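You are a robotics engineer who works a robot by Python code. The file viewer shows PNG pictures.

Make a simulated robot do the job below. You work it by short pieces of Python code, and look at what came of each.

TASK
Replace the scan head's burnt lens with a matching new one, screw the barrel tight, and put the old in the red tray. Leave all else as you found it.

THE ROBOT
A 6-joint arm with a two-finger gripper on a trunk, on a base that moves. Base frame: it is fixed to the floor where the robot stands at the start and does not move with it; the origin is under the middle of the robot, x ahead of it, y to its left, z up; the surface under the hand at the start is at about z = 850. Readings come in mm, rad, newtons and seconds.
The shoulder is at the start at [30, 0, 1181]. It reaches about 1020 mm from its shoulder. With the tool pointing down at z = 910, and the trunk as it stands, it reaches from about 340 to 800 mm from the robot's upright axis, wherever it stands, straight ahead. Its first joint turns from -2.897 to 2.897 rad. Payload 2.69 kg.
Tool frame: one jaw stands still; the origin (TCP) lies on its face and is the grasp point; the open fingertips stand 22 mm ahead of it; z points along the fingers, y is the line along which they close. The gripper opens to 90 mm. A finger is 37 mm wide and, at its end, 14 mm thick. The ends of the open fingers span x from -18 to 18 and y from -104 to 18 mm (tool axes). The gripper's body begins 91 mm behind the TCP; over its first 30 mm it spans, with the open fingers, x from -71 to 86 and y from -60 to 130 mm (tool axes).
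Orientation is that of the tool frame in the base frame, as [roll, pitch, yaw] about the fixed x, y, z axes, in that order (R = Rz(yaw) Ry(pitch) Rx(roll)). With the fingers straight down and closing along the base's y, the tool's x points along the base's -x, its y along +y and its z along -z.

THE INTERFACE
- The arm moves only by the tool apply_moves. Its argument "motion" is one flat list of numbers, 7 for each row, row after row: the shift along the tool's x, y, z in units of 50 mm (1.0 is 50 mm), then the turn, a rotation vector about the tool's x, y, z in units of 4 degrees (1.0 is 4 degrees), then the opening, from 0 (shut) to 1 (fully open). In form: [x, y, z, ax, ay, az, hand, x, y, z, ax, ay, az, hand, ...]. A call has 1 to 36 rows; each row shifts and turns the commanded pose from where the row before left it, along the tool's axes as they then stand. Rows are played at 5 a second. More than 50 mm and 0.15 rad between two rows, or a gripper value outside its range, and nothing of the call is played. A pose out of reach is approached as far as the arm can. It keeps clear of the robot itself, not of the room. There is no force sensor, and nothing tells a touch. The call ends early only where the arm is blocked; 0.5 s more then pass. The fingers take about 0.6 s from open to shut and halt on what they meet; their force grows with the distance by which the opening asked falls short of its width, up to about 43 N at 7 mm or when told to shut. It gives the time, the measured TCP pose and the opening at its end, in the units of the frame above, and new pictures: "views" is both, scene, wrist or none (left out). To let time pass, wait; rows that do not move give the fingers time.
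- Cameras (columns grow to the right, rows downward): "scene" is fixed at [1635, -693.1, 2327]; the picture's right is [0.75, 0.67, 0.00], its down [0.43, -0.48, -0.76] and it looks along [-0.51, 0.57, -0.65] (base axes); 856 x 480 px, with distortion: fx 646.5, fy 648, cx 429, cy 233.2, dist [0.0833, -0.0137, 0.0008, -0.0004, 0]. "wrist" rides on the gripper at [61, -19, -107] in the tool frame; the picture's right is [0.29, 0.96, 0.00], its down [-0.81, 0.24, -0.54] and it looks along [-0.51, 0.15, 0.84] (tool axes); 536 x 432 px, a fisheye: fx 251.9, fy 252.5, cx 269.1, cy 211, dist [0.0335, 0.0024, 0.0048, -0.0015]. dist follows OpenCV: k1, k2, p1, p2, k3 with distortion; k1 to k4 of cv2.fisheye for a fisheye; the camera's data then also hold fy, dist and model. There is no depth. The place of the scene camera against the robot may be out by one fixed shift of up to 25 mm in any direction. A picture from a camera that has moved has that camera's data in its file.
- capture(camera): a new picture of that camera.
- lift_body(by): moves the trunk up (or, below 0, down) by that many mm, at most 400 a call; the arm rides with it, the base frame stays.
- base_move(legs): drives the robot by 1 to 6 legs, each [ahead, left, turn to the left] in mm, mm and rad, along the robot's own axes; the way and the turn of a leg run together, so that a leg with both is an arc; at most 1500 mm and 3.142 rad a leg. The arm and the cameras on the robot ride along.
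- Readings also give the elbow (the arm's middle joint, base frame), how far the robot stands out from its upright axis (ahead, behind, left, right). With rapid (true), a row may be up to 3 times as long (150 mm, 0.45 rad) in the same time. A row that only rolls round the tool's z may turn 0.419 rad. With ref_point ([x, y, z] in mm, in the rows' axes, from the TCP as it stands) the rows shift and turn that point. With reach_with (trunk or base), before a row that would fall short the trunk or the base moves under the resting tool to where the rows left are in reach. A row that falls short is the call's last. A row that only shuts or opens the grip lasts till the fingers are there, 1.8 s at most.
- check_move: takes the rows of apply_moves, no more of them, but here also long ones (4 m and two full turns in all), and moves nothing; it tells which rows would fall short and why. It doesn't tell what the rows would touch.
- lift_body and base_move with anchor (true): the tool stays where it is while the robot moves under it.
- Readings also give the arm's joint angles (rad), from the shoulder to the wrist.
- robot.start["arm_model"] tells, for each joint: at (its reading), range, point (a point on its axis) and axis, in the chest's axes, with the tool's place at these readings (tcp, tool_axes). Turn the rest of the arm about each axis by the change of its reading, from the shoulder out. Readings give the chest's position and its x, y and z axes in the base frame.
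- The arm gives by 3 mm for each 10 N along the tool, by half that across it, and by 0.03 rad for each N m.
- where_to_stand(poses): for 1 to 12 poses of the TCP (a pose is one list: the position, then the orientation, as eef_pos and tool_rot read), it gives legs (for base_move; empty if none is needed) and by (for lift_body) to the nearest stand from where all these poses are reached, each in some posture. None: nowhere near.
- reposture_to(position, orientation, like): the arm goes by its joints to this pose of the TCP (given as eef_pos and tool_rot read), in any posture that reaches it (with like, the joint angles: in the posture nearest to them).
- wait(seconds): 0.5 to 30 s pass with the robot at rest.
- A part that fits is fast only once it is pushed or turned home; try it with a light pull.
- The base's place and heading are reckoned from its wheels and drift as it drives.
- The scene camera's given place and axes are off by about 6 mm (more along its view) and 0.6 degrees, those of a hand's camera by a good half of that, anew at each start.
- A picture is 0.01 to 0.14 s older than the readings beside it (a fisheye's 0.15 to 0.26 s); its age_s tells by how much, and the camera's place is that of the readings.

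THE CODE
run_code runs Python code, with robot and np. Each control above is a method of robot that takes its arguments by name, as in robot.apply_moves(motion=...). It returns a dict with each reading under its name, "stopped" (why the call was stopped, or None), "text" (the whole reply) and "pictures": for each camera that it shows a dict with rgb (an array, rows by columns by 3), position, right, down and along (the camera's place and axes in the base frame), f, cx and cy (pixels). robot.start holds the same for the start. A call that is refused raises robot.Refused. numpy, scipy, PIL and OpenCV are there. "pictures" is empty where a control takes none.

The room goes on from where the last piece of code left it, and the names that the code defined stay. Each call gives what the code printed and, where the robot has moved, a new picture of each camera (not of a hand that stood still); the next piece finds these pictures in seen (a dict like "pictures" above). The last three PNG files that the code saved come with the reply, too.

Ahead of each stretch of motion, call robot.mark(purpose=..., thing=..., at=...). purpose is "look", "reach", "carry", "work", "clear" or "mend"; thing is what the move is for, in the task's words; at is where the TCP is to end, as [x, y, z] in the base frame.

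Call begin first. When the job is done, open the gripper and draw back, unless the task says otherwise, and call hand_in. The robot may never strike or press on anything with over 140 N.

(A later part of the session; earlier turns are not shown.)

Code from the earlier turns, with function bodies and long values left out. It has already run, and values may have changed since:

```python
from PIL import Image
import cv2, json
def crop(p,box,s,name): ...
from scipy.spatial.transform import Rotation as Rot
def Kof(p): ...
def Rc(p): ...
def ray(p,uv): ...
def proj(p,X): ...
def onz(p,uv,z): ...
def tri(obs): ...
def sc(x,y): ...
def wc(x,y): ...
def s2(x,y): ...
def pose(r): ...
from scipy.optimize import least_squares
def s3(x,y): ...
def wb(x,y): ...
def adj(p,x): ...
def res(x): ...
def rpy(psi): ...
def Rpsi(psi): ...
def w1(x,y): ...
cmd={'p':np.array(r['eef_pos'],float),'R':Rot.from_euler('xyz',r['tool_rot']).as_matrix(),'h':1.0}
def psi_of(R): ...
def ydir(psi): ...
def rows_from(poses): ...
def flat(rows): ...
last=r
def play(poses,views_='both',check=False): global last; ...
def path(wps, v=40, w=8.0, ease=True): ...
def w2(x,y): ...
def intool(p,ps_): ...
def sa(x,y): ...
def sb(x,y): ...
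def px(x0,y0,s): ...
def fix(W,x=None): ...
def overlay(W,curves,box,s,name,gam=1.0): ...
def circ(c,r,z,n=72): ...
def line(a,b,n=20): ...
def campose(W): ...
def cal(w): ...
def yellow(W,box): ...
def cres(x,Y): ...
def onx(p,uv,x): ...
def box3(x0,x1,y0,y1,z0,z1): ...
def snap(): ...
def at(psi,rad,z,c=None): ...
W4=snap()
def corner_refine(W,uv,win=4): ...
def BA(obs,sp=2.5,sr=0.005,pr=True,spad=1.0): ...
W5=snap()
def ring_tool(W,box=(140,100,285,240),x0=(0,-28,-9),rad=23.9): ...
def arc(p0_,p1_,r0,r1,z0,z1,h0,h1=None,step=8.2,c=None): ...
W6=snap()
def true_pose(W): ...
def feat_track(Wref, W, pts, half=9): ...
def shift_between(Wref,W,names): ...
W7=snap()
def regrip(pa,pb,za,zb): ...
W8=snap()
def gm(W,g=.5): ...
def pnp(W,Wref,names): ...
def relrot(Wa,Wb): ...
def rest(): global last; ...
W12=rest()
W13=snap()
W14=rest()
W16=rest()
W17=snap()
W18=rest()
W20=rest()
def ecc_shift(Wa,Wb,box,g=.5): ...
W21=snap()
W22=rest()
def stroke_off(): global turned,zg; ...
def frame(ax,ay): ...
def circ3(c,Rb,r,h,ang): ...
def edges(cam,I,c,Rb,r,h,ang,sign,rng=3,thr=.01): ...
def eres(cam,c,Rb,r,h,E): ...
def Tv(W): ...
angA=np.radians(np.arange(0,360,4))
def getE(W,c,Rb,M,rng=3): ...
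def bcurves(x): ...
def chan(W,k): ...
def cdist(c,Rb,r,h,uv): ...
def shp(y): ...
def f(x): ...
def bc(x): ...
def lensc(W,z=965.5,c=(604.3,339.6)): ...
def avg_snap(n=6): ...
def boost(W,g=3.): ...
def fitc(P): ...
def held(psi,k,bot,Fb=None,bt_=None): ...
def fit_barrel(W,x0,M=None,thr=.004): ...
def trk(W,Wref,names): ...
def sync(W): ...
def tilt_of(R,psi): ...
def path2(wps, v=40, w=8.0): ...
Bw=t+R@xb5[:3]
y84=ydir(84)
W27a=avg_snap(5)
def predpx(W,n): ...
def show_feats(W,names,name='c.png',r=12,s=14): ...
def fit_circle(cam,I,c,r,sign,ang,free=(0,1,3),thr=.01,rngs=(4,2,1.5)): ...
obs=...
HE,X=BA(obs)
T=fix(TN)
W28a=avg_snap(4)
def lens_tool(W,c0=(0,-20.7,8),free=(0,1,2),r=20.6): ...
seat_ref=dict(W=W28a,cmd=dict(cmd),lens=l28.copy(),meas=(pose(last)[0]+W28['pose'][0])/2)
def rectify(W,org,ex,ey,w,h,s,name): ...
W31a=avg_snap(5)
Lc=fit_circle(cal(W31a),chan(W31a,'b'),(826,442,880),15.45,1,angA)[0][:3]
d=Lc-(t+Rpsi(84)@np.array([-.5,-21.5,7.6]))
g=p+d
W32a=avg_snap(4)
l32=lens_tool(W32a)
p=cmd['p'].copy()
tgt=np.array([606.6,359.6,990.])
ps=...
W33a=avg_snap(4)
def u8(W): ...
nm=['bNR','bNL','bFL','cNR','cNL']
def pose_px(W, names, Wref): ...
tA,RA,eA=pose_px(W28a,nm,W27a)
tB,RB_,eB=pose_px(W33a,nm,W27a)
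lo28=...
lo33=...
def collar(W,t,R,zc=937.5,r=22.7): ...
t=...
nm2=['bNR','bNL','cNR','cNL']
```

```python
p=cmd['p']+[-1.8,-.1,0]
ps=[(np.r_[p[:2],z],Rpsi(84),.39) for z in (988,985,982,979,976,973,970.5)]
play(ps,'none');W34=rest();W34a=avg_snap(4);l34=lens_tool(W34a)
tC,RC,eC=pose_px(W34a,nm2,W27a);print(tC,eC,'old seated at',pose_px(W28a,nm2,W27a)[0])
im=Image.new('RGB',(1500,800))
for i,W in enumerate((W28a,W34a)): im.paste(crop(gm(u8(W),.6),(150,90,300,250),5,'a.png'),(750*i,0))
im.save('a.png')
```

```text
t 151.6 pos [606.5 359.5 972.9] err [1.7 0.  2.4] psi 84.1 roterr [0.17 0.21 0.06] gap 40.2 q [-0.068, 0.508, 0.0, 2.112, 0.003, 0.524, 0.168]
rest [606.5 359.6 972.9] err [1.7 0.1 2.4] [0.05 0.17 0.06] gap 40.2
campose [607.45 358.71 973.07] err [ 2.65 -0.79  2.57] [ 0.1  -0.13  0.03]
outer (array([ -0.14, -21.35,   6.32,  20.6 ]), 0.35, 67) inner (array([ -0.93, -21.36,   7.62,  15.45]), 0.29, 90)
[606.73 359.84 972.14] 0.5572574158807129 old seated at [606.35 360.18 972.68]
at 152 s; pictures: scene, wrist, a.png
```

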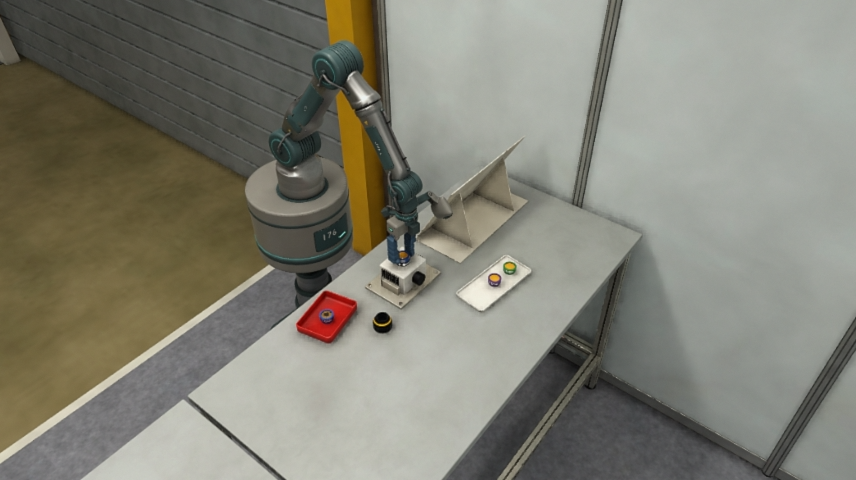

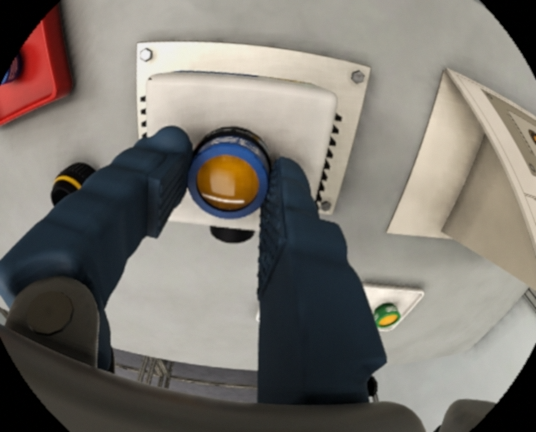

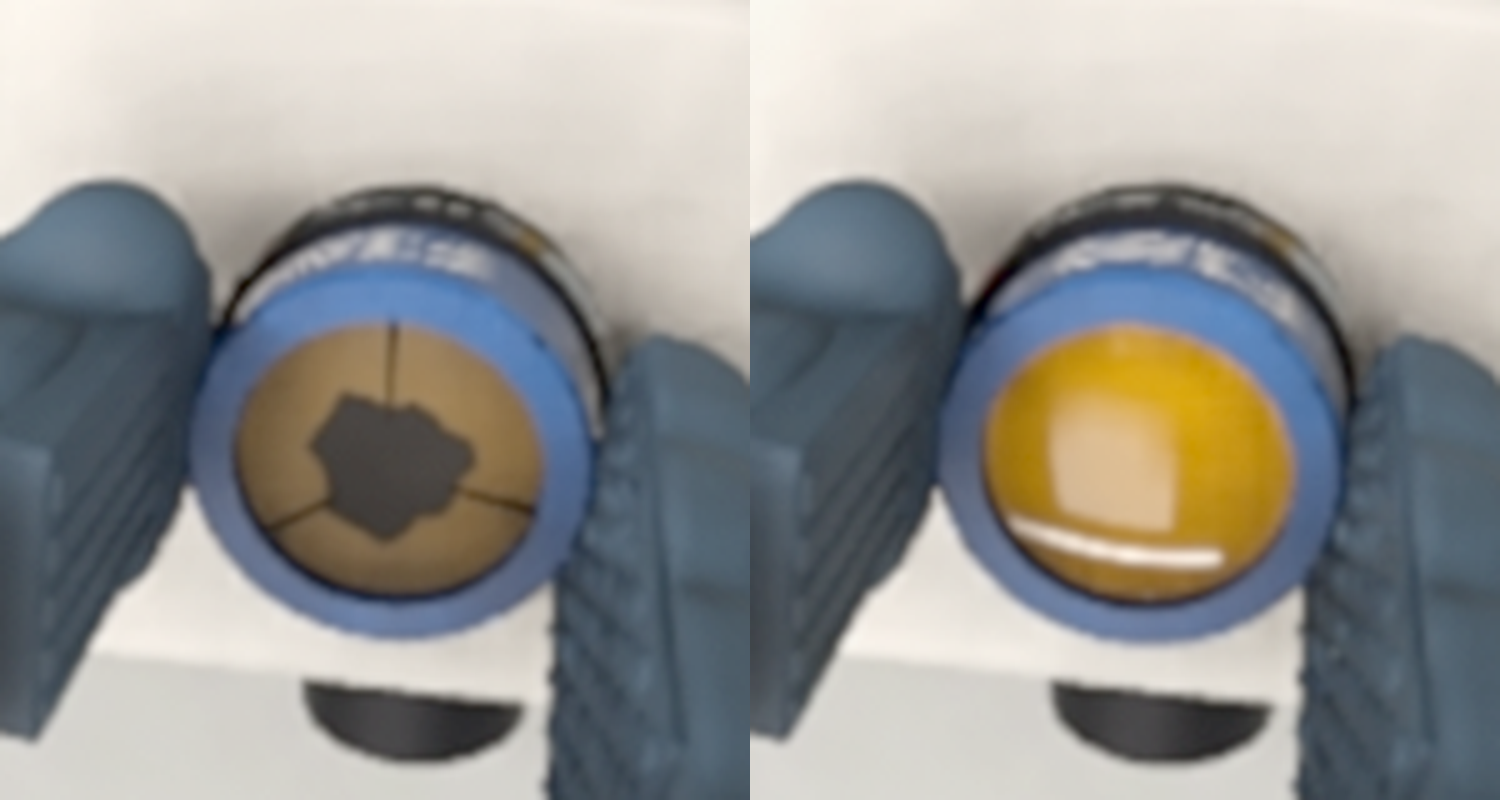

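```python
p=cmd['p'].copy()
robot.mark(purpose='clear',thing='new lens',at=list(p+y84*4+[0,0,35]))
ps=[(p+[0,0,1.2],Rpsi(84),.39),(p+[0,0,1.2],Rpsi(84),.58),(p+y84*3+[0,0,6],Rpsi(84),.6)]
off=np.array([1.7,0,.5])
tgt=at(84,33,925,Bw)-off
ps+=path2([(p+y84*3+[0,0,6],84,.6),(p+y84*4+[0,0,36],84,.64),([655,262,1006],84,.74),(tgt+[-2,6,35],84,.78),(tgt,84,.78)],v=40)
print(len(ps),play(ps,check=True))
robot.mark(purpose='reach',thing='barrel',at=list(at(84,28.3,880,Bw)))
play(ps,'none');W35=rest();W35a=avg_snap(4)
t,R=W35a['pose'];x35=fit_barrel(W35a,np.r_[R.T@(Bw-t),0,0]);print(t+R@x35[:3],Bw)
u=proj(T,x35[:3]).astype(int)
overlay(Tv(W35a),bc(x35),(u[0]-55,u[1]-55,u[0]+55,u[1]+55),8,'a.png',.5)
```

```text
11 every row is in reach
t 155.0 pos [689.4 189.9 924.8] err [-0.74 -2.99  0.3 ] psi 84.0 roterr [-0.03  0.06  0.01] gap 70.5 q [0.246, 0.752, 0.0, 1.784, -0.005, 0.604, -0.145]
rest [689.8 190.  924.6] err [-0.34 -2.89  0.1 ] [-0.08  0.07  0.01] gap 70.5
campose [690.2  192.07 925.88] err [ 0.06 -0.82  1.38] [-0.08 -0.    0.02]
barrel [ -0.73 -32.11  37.24] tilt [ 0.27 -1.12] rms 0.21 144
[687.59 160.   888.69] [688.39 160.07 887.32]
at 156 s; pictures: scene, wrist, a.png
```

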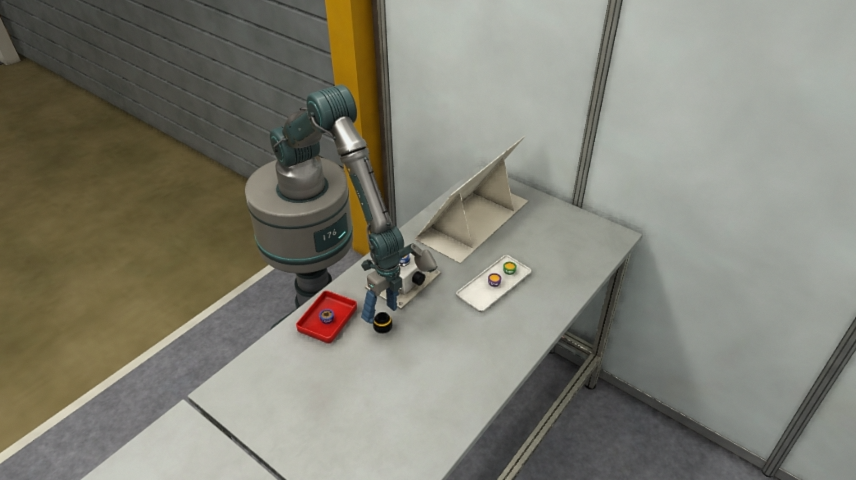

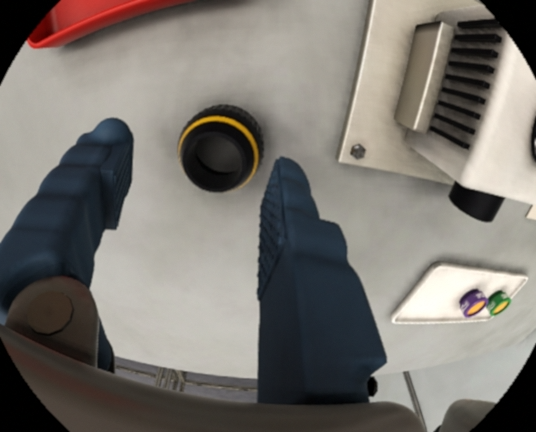

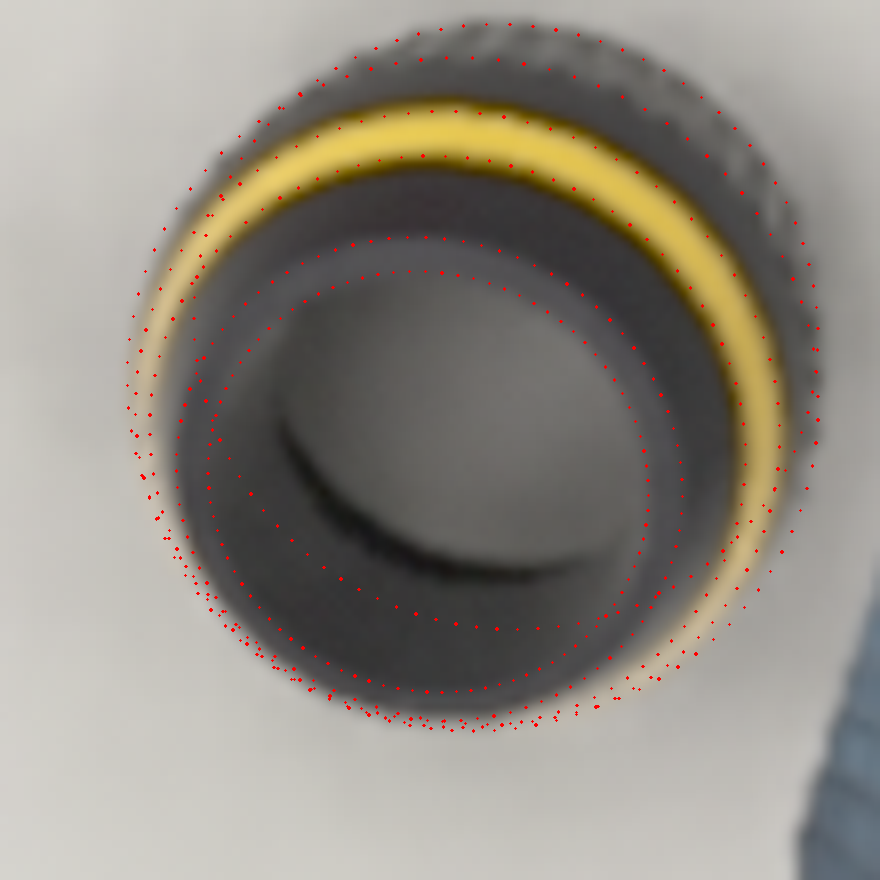

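```python
p=cmd['p'].copy();g=p+Rpsi(84)@(np.array([-.9,-32.1,37.6])-[0,-28.5,-7.5]);print(g)
ps=path2([(p,84,.78),(g+y84*4+[0,0,22],84,.76),(g+y84*3+[0,0,4],84,.72),(g+y84*.5,84,.68)],v=18)+[(g,Rpsi(84),0)]
play(ps,'none');W36=rest();W36a=avg_snap(4);x36=fit_barrel(W36a,[0,-28.4,-7.5,0,0])
overlay(Tv(W36a),bc(x36),(145,105,285,250),6,'a.png',.5)
```

```text
[690.66 189.21 879.4 ]
t 157.9 pos [691.8 188.2 878.7] err [ 1.14 -1.01 -0.7 ] psi 84.2 roterr [ 0.19 -0.19  0.18] gap 54.2 q [0.255, 0.841, 0.0, 1.768, 0.005, 0.527, -0.162]
rest [691.9 188.2 878.7] err [ 1.24 -1.01 -0.7 ] [ 0.19 -0.19  0.18] gap 54.2
campose [691.68 188.   879.98] err [ 1.02 -1.22  0.58] [ 0.19 -0.31  0.04]
barrel [  0.04 -28.14  -7.89] tilt [ 0.01 -0.91] rms 0.36 168
at 158 s; pictures: scene, wrist, a.png
```

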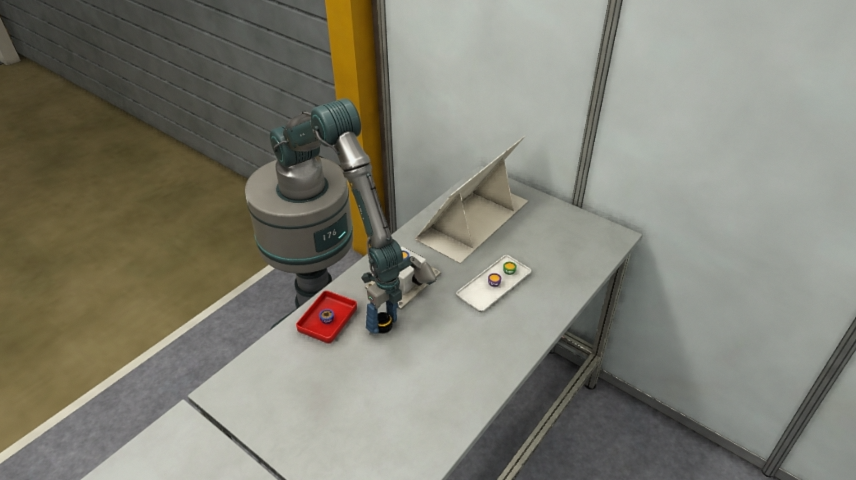

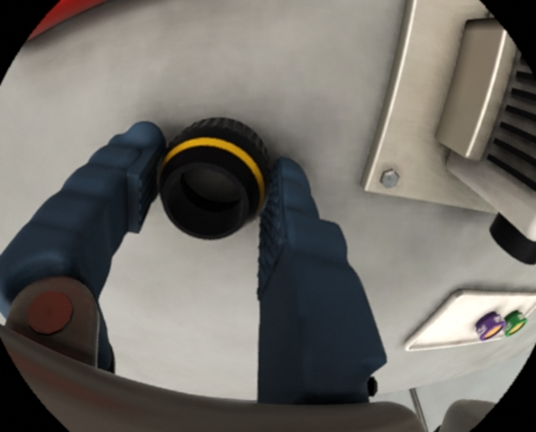

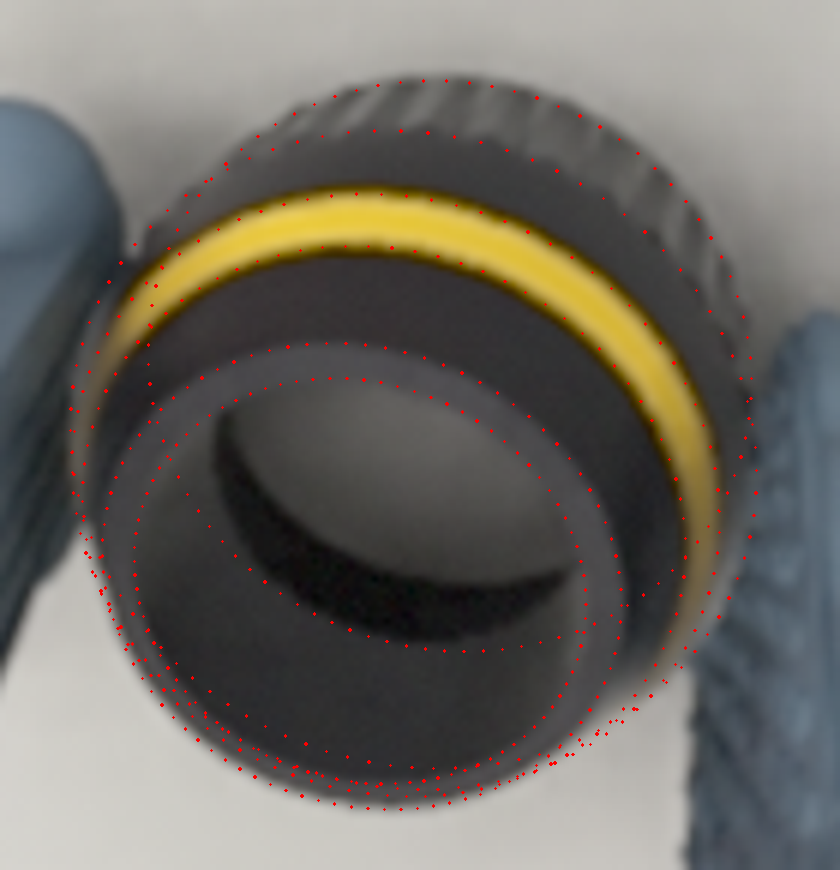

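```python
for W in (W6,W12):
    t,R=true_pose(W);x_=fit_barrel(W,np.r_[ring_tool(W),0,0]);print('threaded axis',t+R@x_[:3],t)
for W in (W7,W14,W16,W18,W20,W22):
    t,R,e=pose_px(W,nm2,W12);x_=fit_barrel(W,np.r_[ring_tool(W),0,0]);print(t+R@x_[:3],e)
p=cmd['p'].copy()
tgt=at(84,28.2,1002,(604.8,339.0))-[1.3,-.3,.5]
ps=[(p+[0,0,4],Rpsi(84),0)]+path2([(p+[0,0,4],84,0),(p+[-2,4,55],84,0),([660,255,1008],84,0),(tgt+[6,-14,12],84,0),(tgt,84,0)],v=38)
print(len(ps),play(ps,check=True))
robot.mark(purpose='carry',thing='barrel',at=list(at(84,28.2,975)))
play(ps,'none');W37=rest();W37a=avg_snap(4);x37=fit_barrel(W37a,x36)
t,R,e=pose_px(W37a,nm2,W27a);print(t,e,'ring',t+R@x37[:3],'bottom',t+R@(x37[:3]+frame(*x37[3:])@[0,0,34]))
crop(gm(u8(W37a),.6),(125,70,335,260),5,'a.png')
```

```text
barrel [  1.08 -28.44  -8.36] tilt [-0.26 -0.35] rms 0.40 176
threaded axis [605.92 338.5  977.33] [610.05 366.67 969.  ]
barrel [  0.98 -28.29  -8.04] tilt [ 0.21 -0.48] rms 0.42 178
threaded axis [605.26 338.37 978.75] [609.17 366.47 970.94]
barrel [  1.14 -28.42  -8.33] tilt [-0.14 -0.95] rms 0.38 177
[604.92 337.88 977.95] 0.19202505073616294
barrel [  0.74 -28.16  -7.64] tilt [ 0.45 -0.65] rms 0.38 177
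[605.11 338.64 979.06] 0.13691257471390372
barrel [  1.06 -28.34  -6.97] tilt [ 0.65 -0.63] rms 0.39 178
[604.87 338.62 979.55] 0.21368401280761873
barrel [  0.94 -28.    -6.3 ] tilt [ 0.24 -0.53] rms 0.38 178
[604.95 338.7  980.35] 0.28585216159891047
barrel [  1.11 -27.95  -6.44] tilt [ 0.6  -0.48] rms 0.39 178
[604.88 338.78 980.48] 0.11059812515821932
barrel [  0.37 -28.15  -6.41] tilt [ 0.88 -0.5 ] rms 0.38 178
[605.04 338.57 980.9 ] 0.19879812029066102
10 every row is in reach
t 160.9 pos [ 608.5  367.3 1003.8] err [ 2.05 -0.05  2.3 ] psi 84.1 roterr [ 0.07 -0.18  0.06] gap 54.2 q [-0.086, 0.447, 0.0, 2.101, 0.003, 0.59, 0.182]
rest [ 608.6  367.  1003.6] err [ 2.15 -0.35  2.1 ] [ 0.19 -0.19  0.06] gap 54.2
campose [ 607.55  368.   1002.33] err [1.1  0.65 0.83] [ 0.25 -0.25  0.12]
barrel [  0.03 -28.15  -7.87] tilt [-0.15 -0.83] rms 0.37 175
[ 608.07  367.96 1001.43] 0.2898916877216209 ring [ 605.13  339.92 1009.16] bottom [605.79 340.12 975.16]
at 161 s; pictures: scene, wrist, a.png
```

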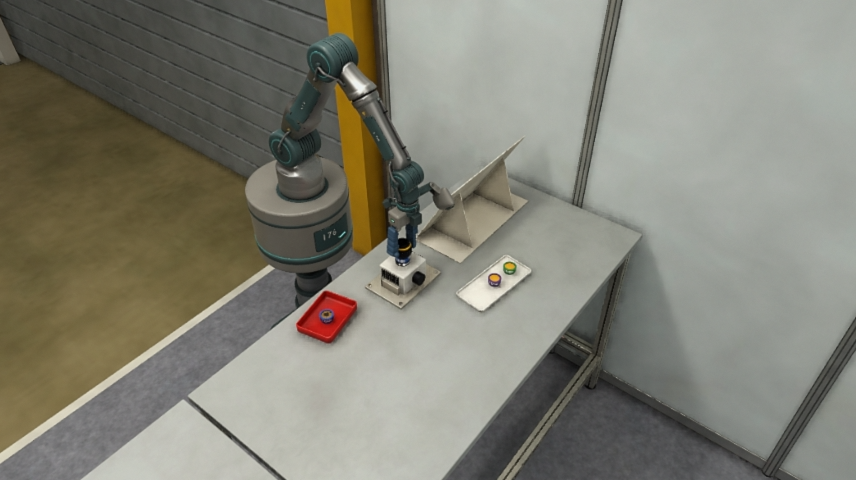

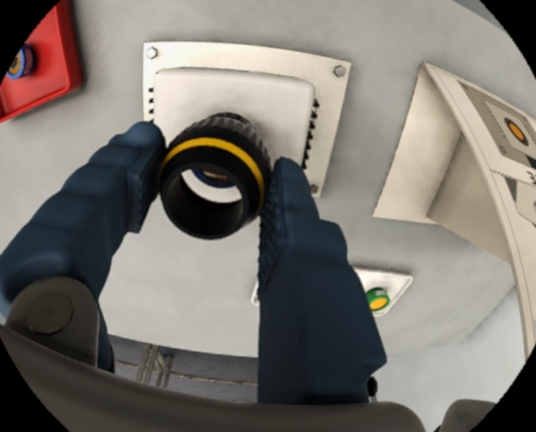

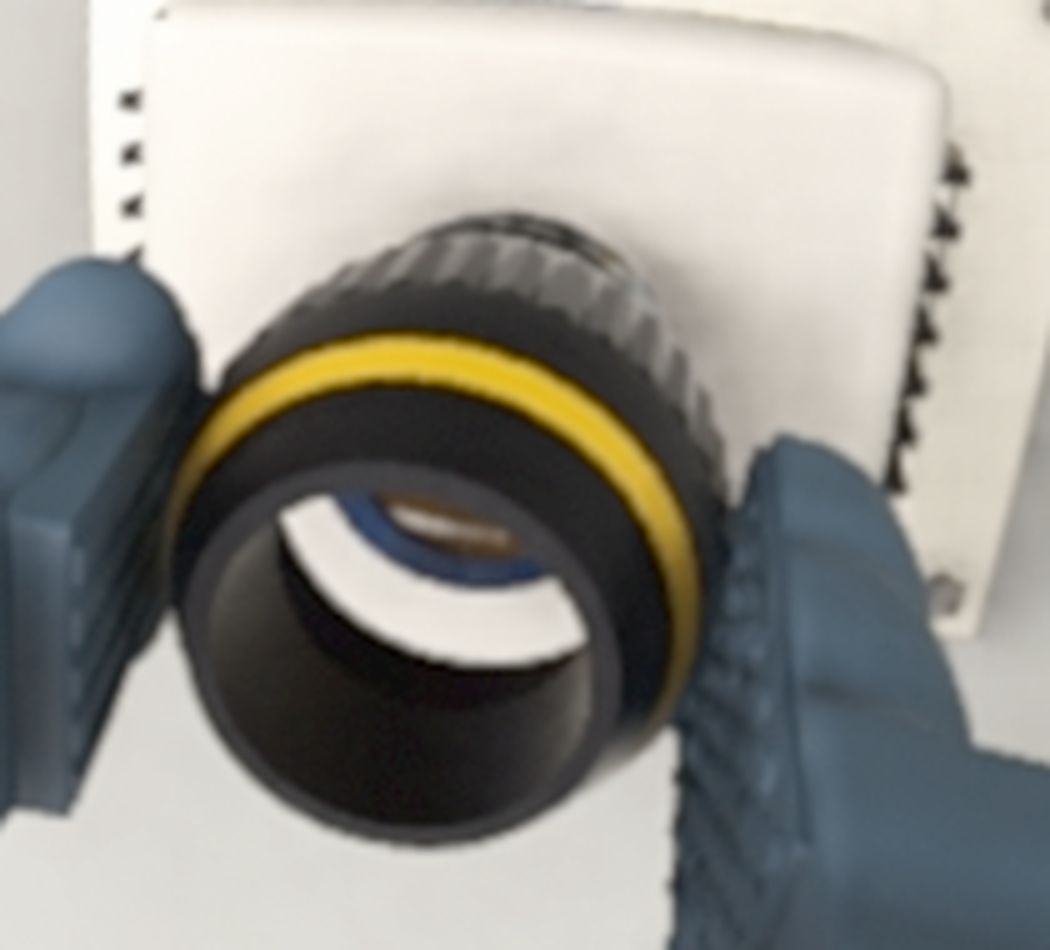

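```python
p=cmd['p']+[-.3,-1.3,0]
ps=[(np.r_[p[:2],z],Rpsi(84),0) for z in (999,995,990,985,981,977,974,971.5)]
play(ps,'none');W38=rest();W38a=avg_snap(4);x38=fit_barrel(W38a,x37)
t,R,e=pose_px(W38a,nm2,W12);print(t,e,'ring',t+R@x38[:3])
im=Image.new('RGB',(1440,760))
for i,W in enumerate((W22,u8(W38a))): im.paste(crop(gm(W),(145,105,285,250),5.1,'a.png'),(720*i,0))
im.save('a.png')
```

```text
t 163.2 pos [608.6 364.8 974.7] err [ 2.45 -1.25  3.2 ] psi 84.1 roterr [ 0.08 -0.07  0.06] gap 54.2 q [-0.082, 0.506, 0.0, 2.108, 0.003, 0.524, 0.18]
rest [608.6 364.7 974.7] err [ 2.45 -1.35  3.2 ] [ 0.08 -0.07  0.06] gap 54.2
campose [608.07 365.43 973.79] err [ 1.92 -0.62  2.29] [ 0.14 -0.15  0.06]
barrel [  0.13 -28.04  -7.98] tilt [-0.11 -1.01] rms 0.36 167
[608.36 366.36 973.2 ] 0.21199884138206926 ring [605.29 338.46 981.11]
at 164 s; pictures: scene, wrist, a.png
```

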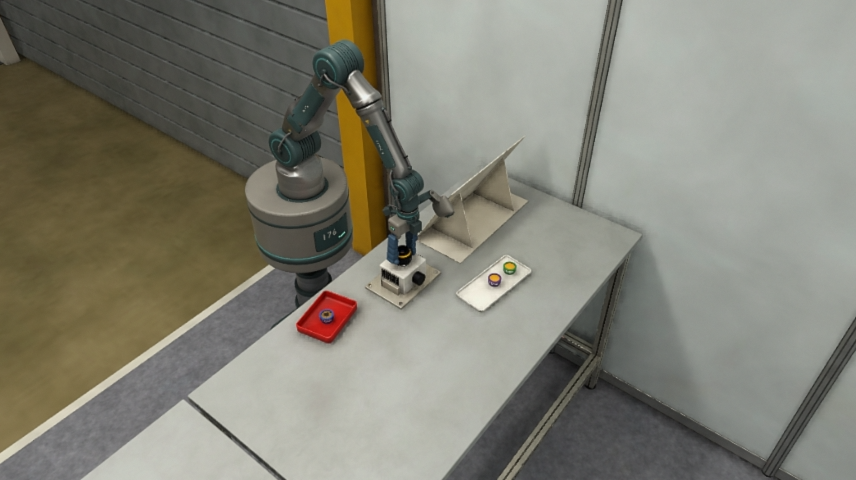

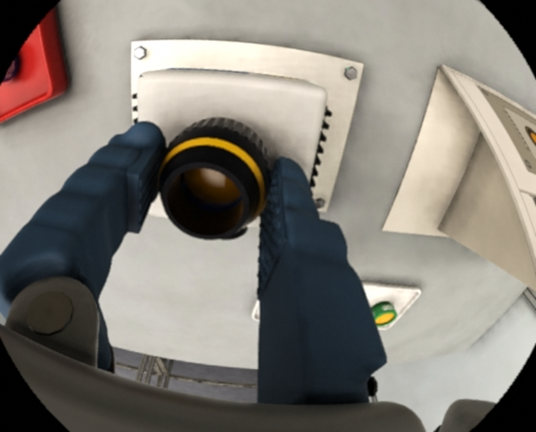

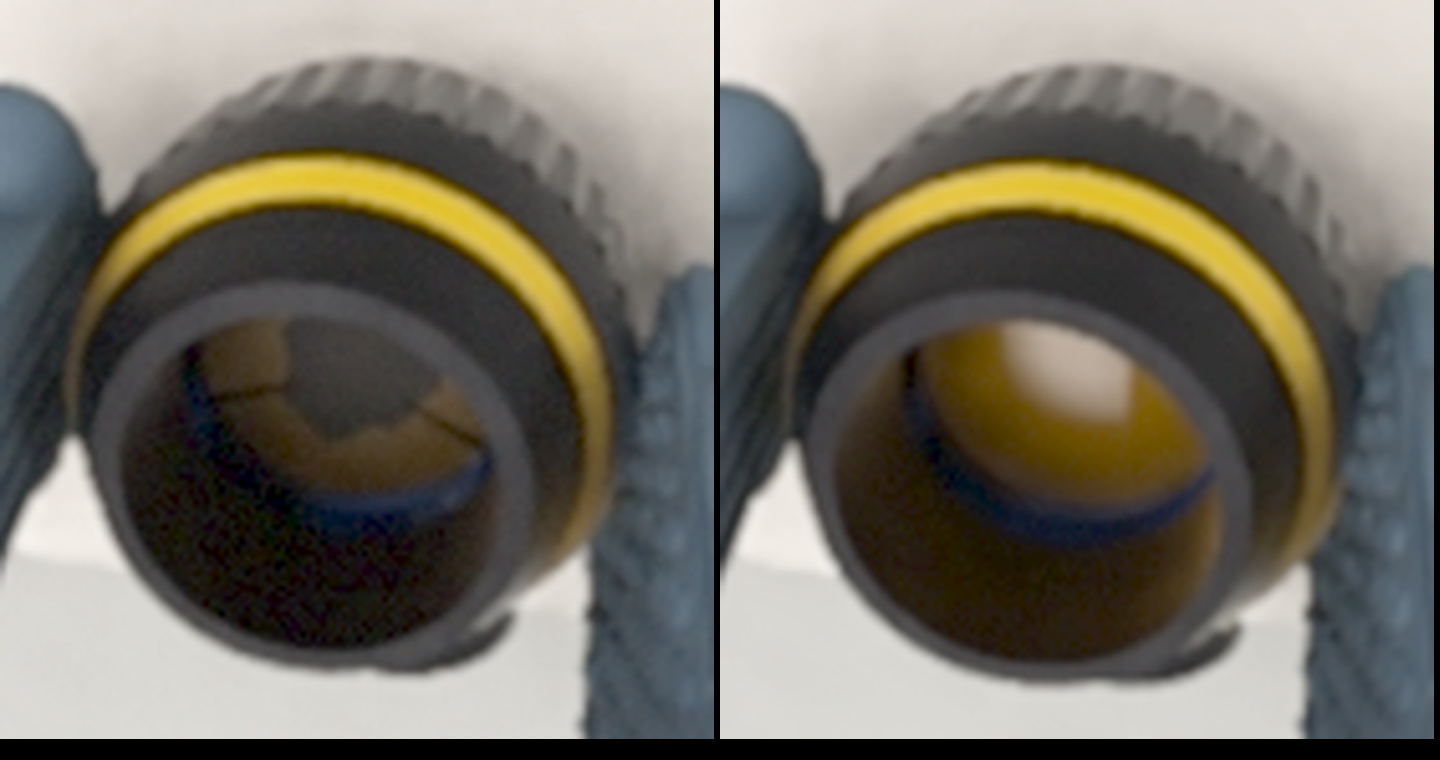

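```python
cmd['p']=cmd['p']+[1.6,.1,1.4]
C=np.array([605.0,338.8,0]);RB=28.2
ps=arc(84,-81,RB,RB,971.5,970,0)
robot.mark(purpose='work',thing='barrel',at=list(ps[-1][0]))
play(ps,'none');W39=rest();W39a=avg_snap(3)
nmF=['bFR','bFL','cFR','cFL']
def meas(W,side):
    t,R,e=pose_px(W,nm2 if side>0 else nmF,W12 if side>0 else W4)
    x_=fit_barrel(W,np.r_[ring_tool(u8(W)),0,0]);print('hand',t,'ring',t+R@x_[:3],'e %.2f'%e);return t+R@x_[:3]
print('before:');[meas(W,-1) for W in (W4,W5,W8,W13,W17,W21)]
print('now:');meas(W39a,-1)
crop(gm(u8(W39a)),(145,105,285,250),6,'a.png')
```

```text
t 168.5 pos [609.3 311.  974.2] err [-0.11  0.05  4.2 ] psi -81.2 roterr [-0.2  -0.03 -0.18] gap 54.2 q [0.037, 0.51, 0.0, 2.105, 0.0, 0.525, 2.948]
rest [609.3 311.  974.2] err [-0.11  0.05  4.2 ] [-0.2  -0.03 -0.18] gap 54.2
campose [610.9  311.38 972.36] err [1.49 0.44 2.36] [-0.16  0.08 -0.24]
before:
barrel [  0.93 -30.87  -5.17] tilt [ 1.15 -3.58] rms 0.33 121
hand [608.49 308.85 972.08] ring [605.16 339.56 977.23] e 0.43
barrel [  1.07 -28.49  -8.2 ] tilt [ 0.74 -3.72] rms 0.37 124
hand [608.33 311.06 969.21] ring [605.49 339.43 977.4 ] e 0.39
barrel [  0.95 -28.42  -8.  ] tilt [ 0.81 -3.74] rms 0.35 125
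hand [608.49 310.91 970.05] ring [605.56 339.2  978.02] e 0.55
barrel [  1.22 -28.4   -8.12] tilt [ 0.46 -4.21] rms 0.33 117
hand [608.15 311.08 971.08] ring [605.47 339.39 979.14] e 0.72
barrel [  1.03 -28.13  -6.38] tilt [ 0.83 -2.92] rms 0.38 120
hand [608.16 311.26 973.82] ring [605.44 339.29 980.16] e 0.97
barrel [  1.54 -28.25  -7.21] tilt [ 0.97 -3.76] rms 0.33 113
hand [607.73 311.   974.  ] ring [605.68 339.26 981.06] e 0.70
now:
barrel [ -0.16 -28.17  -7.68] tilt [ 0.77 -4.29] rms 0.36 123
hand [609.79 311.55 973.55] ring [605.37 339.38 981.16] e 0.90
at 169 s; pictures: scene, wrist, a.png
```

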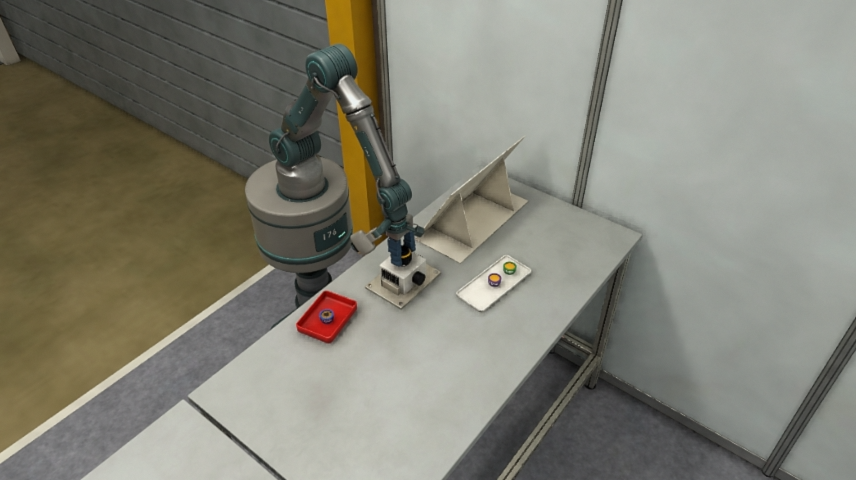

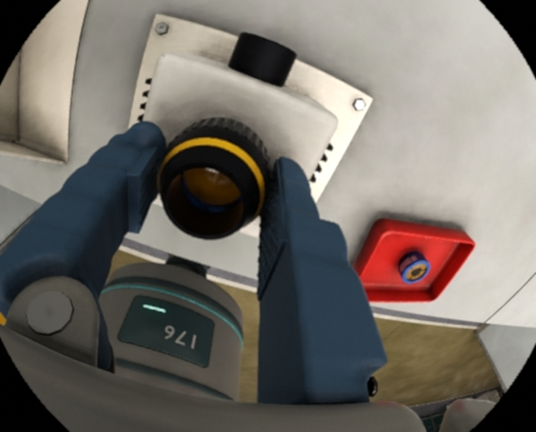

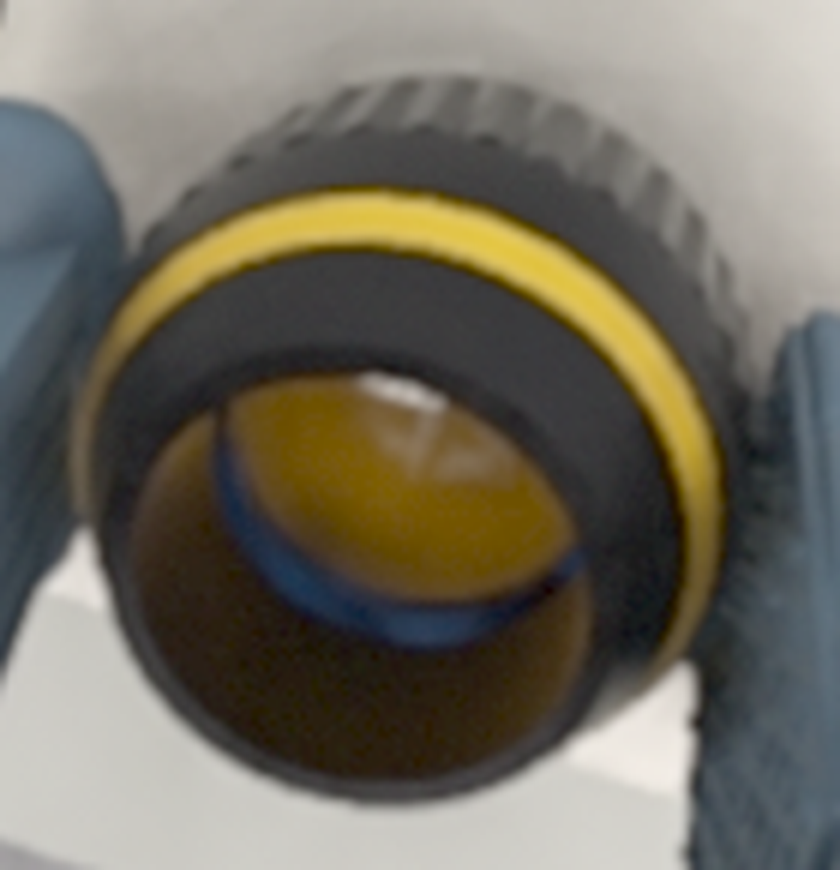

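```python
zr=981.15;n_on=1
def stroke_on(end=-81):
    global zr,n_on
    zg=zr-8.6;zn=cmd['p'][2]+2
    robot.mark(purpose='work',thing='barrel',at=list(at(84,RB,zg)))
    play(regrip(-81,84,zn,zg),'none')
    if last['stopped']: return False
    ps=arc(84,end,RB,RB,zg-.5,zg-2,0)
    robot.mark(purpose='work',thing='barrel',at=list(ps[-1][0]))
    play(ps,'none');zr-=.535*(84-end)/165;n_on+=1
    return not last['stopped'] and abs(psi_of(pose(last)[1])-end)<1.2
for i in range(3):
    if not stroke_on(): break
W40=rest();W40a=avg_snap(3);r40=meas(W40a,-1);print('expected',zr,n_on)
```

```text
t 175.3 pos [608.6 366.6 970.5] err [ 0.65 -0.25 -2.05] psi 83.9 roterr [-0.14  0.07 -0.11] gap 54.8 q [-0.086, 0.513, 0.0, 2.108, -0.005, 0.518, 0.192]
t 180.1 pos [609.9 311.  969.6] err [ 0.49  0.05 -0.95] psi -81.5 roterr [ 0.16 -0.09 -0.52] gap 54.8 q [0.04, 0.513, 0.0, 2.108, 0.01, 0.515, 2.939]
t 186.6 pos [608.7 364.9 970.3] err [ 0.75 -1.95 -1.72] psi 84.0 roterr [-0.2   0.02  0.01] gap 54.8 q [-0.084, 0.513, 0.0, 2.112, -0.005, 0.515, 0.19]
t 191.4 pos [610.1 311.4 969.4] err [ 0.69  0.45 -0.62] psi -81.3 roterr [ 0.11 -0.1  -0.29] gap 54.8 q [0.04, 0.513, 0.0, 2.11, 0.007, 0.51, 2.941]
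t 197.7 pos [607.1 365.6 969.3] err [-0.85 -1.25 -2.18] psi 84.1 roterr [-0.08  0.07  0.12] gap 54.8 q [-0.084, 0.513, 0.0, 2.11, -0.002, 0.517, 0.185]
t 202.5 pos [610.3 311.4 968.1] err [ 0.89  0.45 -1.38] psi -81.1 roterr [ 0.04 -0.11 -0.06] gap 54.8 q [0.04, 0.515, 0.0, 2.11, 0.009, 0.513, 2.934]
rest [610.3 311.4 968.1] err [ 0.89  0.45 -1.38] [ 0.04 -0.11 -0.06] gap 54.8
campose [610.18 312.54 969.11] err [ 0.76  1.59 -0.37] [ 0.13  0.17 -0.15]
barrel [ -0.58 -28.51 -10.46] tilt [ 0.7  -4.79] rms 0.38 119
hand [610.4  311.21 969.34] ring [605.51 339.28 979.87] e 0.73
expected 979.5450000000001 4
at 203 s; pictures: scene, wrist
```

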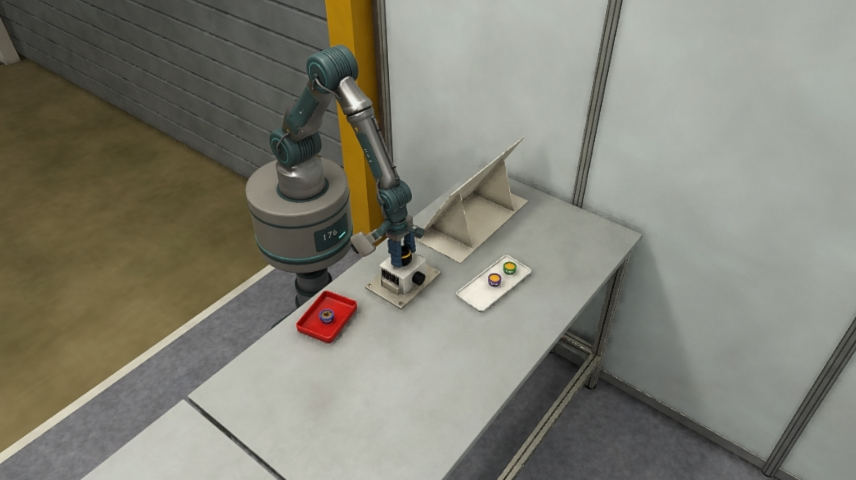

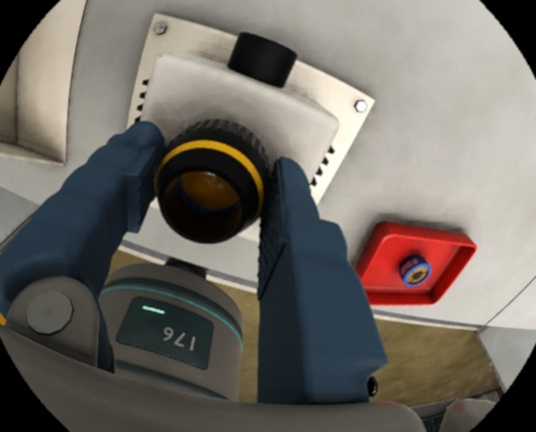

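```python
cmd['p']=cmd['p']+[0,0,-1.7];zr=979.8
for i in range(3):
    if not stroke_on(): break
W41=rest();W41a=avg_snap(3);r41=meas(W41a,-1);print('expected',zr,n_on)
```

```text
t 209.4 pos [606.6 366.5 971.3] err [-1.35 -0.35  0.1 ] psi 84.0 roterr [-0.23 -0.21  0.01] gap 54.8 q [-0.084, 0.508, 0.0, 2.115, -0.002, 0.513, 0.185]
t 214.4 pos [609.5 311.3 970.6] err [0.09 0.35 1.4 ] psi -81.2 roterr [ 0.11 -0.5  -0.23] gap 54.8 q [0.042, 0.508, 0.0, 2.114, 0.009, 0.508, 2.939]
t 220.6 pos [605.9 367.3 970.7] err [-2.05  0.45  0.04] psi 84.1 roterr [-0.28 -0.14  0.12] gap 54.8 q [-0.084, 0.508, 0.0, 2.115, -0.005, 0.511, 0.188]
t 225.6 pos [609.5 311.3 970.1] err [0.09 0.35 1.44] psi -81.5 roterr [ 0.19 -0.67 -0.46] gap 54.8 q [0.044, 0.508, 0.0, 2.117, 0.012, 0.504, 2.934]
t 231.6 pos [606.4 365.8 970.1] err [-1.55 -1.05 -0.03] psi 84.2 roterr [-0.13 -0.33  0.18] gap 54.8 q [-0.08, 0.508, 0.0, 2.119, 0.0, 0.506, 0.178]
t 236.3 pos [611.2 310.4 969.6] err [ 1.79 -0.55  1.47] psi -81.5 roterr [ 0.25 -1.01 -0.46] gap 55.0 q [0.044, 0.508, 0.0, 2.121, 0.016, 0.496, 2.93]
rest [611.2 310.4 969.6] err [ 1.79 -0.55  1.47] [ 0.23 -0.89 -0.46] gap 55.0
campose [610.12 311.12 969.08] err [0.71 0.18 0.95] [ 0.1  -0.78 -0.4 ]
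barrel [ -0.72 -28.72  -8.67] tilt [ 0.33 -5.15] rms 0.35 115
hand [610.26 311.28 969.69] ring [605.19 339.56 978.35] e 0.85
expected 978.195 7
at 237 s; pictures: scene, wrist
```

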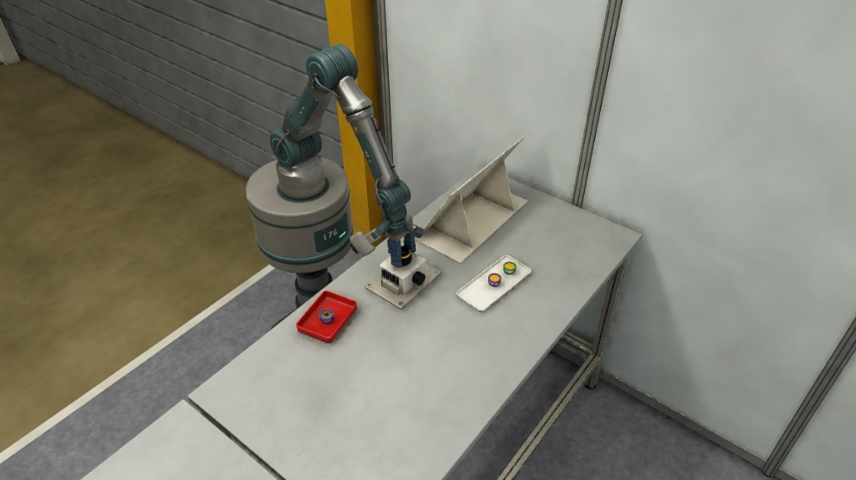

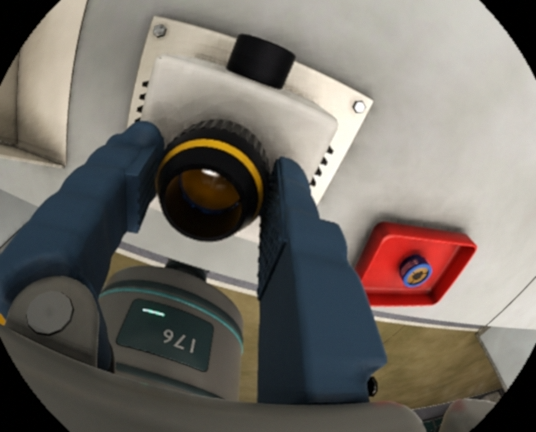

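```python
cmd['p']=cmd['p']+[-1.7,-.2,0];zr=978.3
print(stroke_on())
W42=rest();W42a=avg_snap(3);r42=meas(W42a,-1);print('expected',zr,n_on)
```

```text
t 242.9 pos [607.8 367.2 970.9] err [-0.15  0.35  1.2 ] psi 84.4 roterr [ 0.15 -0.02  0.35] gap 54.9 q [-0.079, 0.511, 0.0, 2.112, 0.009, 0.515, 0.166]
t 247.8 pos [610.2 311.4 968.9] err [0.79 0.45 1.2 ] psi -81.3 roterr [ 0.16 -0.44 -0.29] gap 54.9 q [0.044, 0.513, 0.0, 2.114, 0.01, 0.506, 2.932]
True
rest [610.1 311.4 968.9] err [0.69 0.45 1.2 ] [ 0.13 -0.21 -0.35] gap 54.9
campose [609.66 310.68 968.65] err [ 0.25 -0.27  0.95] [ 0.14 -0.18 -0.27]
barrel [  0.06 -28.68  -8.42] tilt [ 0.7  -4.71] rms 0.37 120
hand [609.6  310.79 969.38] ring [605.33 339.13 977.87] e 0.65
expected 977.765 8
at 248 s; pictures: scene, wrist
```

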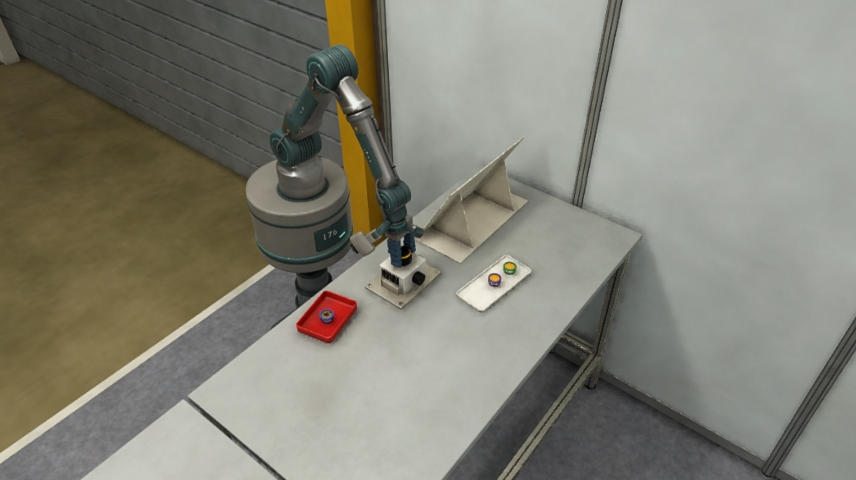

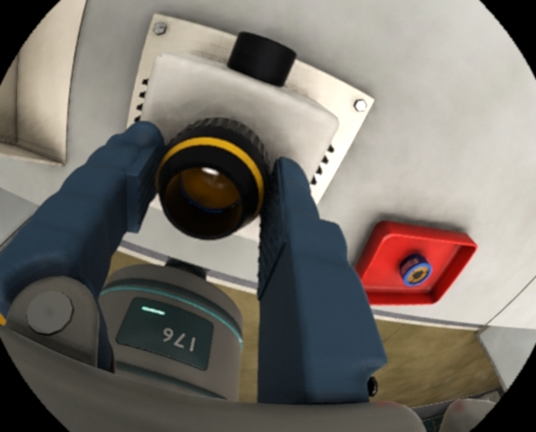

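```python
zg=977.85-8.6
robot.mark(purpose='work',thing='barrel',at=list(at(84,RB,zg)))
play(regrip(-81,84,cmd['p'][2]+1.5,zg),'none');Wg=snap()
robot.mark(purpose='work',thing='barrel',at=list(at(-81,RB,zg-1.5)))
cur=84
for e_ in (5,-40,-81):
    play(arc(cur,e_,RB,RB,cmd['p'][2],zg-1.5,0),'none');cur=e_
    lag=psi_of(pose(last)[1])-e_;print('lag',lag)
    if last['stopped'] or lag>1.0: break
W43=rest();W43a=avg_snap(3)
if cur==-81: meas(W43a,-1)
im=Image.new('RGB',(1200,800))
for i,W in enumerate((Wg,W43)): im.paste(crop(gm(W),(160,105,280,145),10,'a.png'),(0,400*i))
im.save('a.png')
```

```text
t 254.2 pos [608.  366.5 969.1] err [ 0.05 -0.35 -0.15] psi 84.2 roterr [ 0.12 -0.24  0.18] gap 54.9 q [-0.079, 0.511, 0.0, 2.117, 0.007, 0.506, 0.169]
campose [608.41 367.1  967.53] err [ 0.47  0.25 -1.72] [ 0.18 -0.35  0.25]
t 256.8 pos [633.7 341.8 968.7] err [0.61 0.54 0.95] psi 4.4 roterr [ 0.07 -0.2  -0.58] gap 54.9 q [-0.021, 0.548, 0.0, 2.04, 0.009, 0.545, 1.503]
lag -0.5767612071796053
t 258.5 pos [625.3 319.8 969.3] err [-1.3  -0.87  1.55] psi -40.4 roterr [ 0.38 -0.44 -0.44] gap 54.9 q [0.024, 0.538, 0.0, 2.065, 0.017, 0.527, 2.234]
lag -0.44006323003582537
t 260.1 pos [608.4 311.  968.7] err [-1.01  0.05  0.95] psi -80.7 roterr [ 0.1  -0.51  0.28] gap 54.9 q [0.044, 0.513, 0.0, 2.119, 0.007, 0.499, 2.927]
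lag 0.2821263313661859
rest [608.2 311.  968.7] err [-1.21  0.05  0.95] [-0.01 -0.52  0.17] gap 54.9
campose [608.82 311.78 967.47] err [-0.59  0.83 -0.28] [-0.08 -0.37  0.12]
barrel [  0.86 -28.54  -9.28] tilt [ 0.88 -4.05] rms 0.35 127
hand [609.13 311.12 968.19] ring [605.46 339.45 977.41] e 0.64
at 261 s; pictures: scene, wrist, a.png
```

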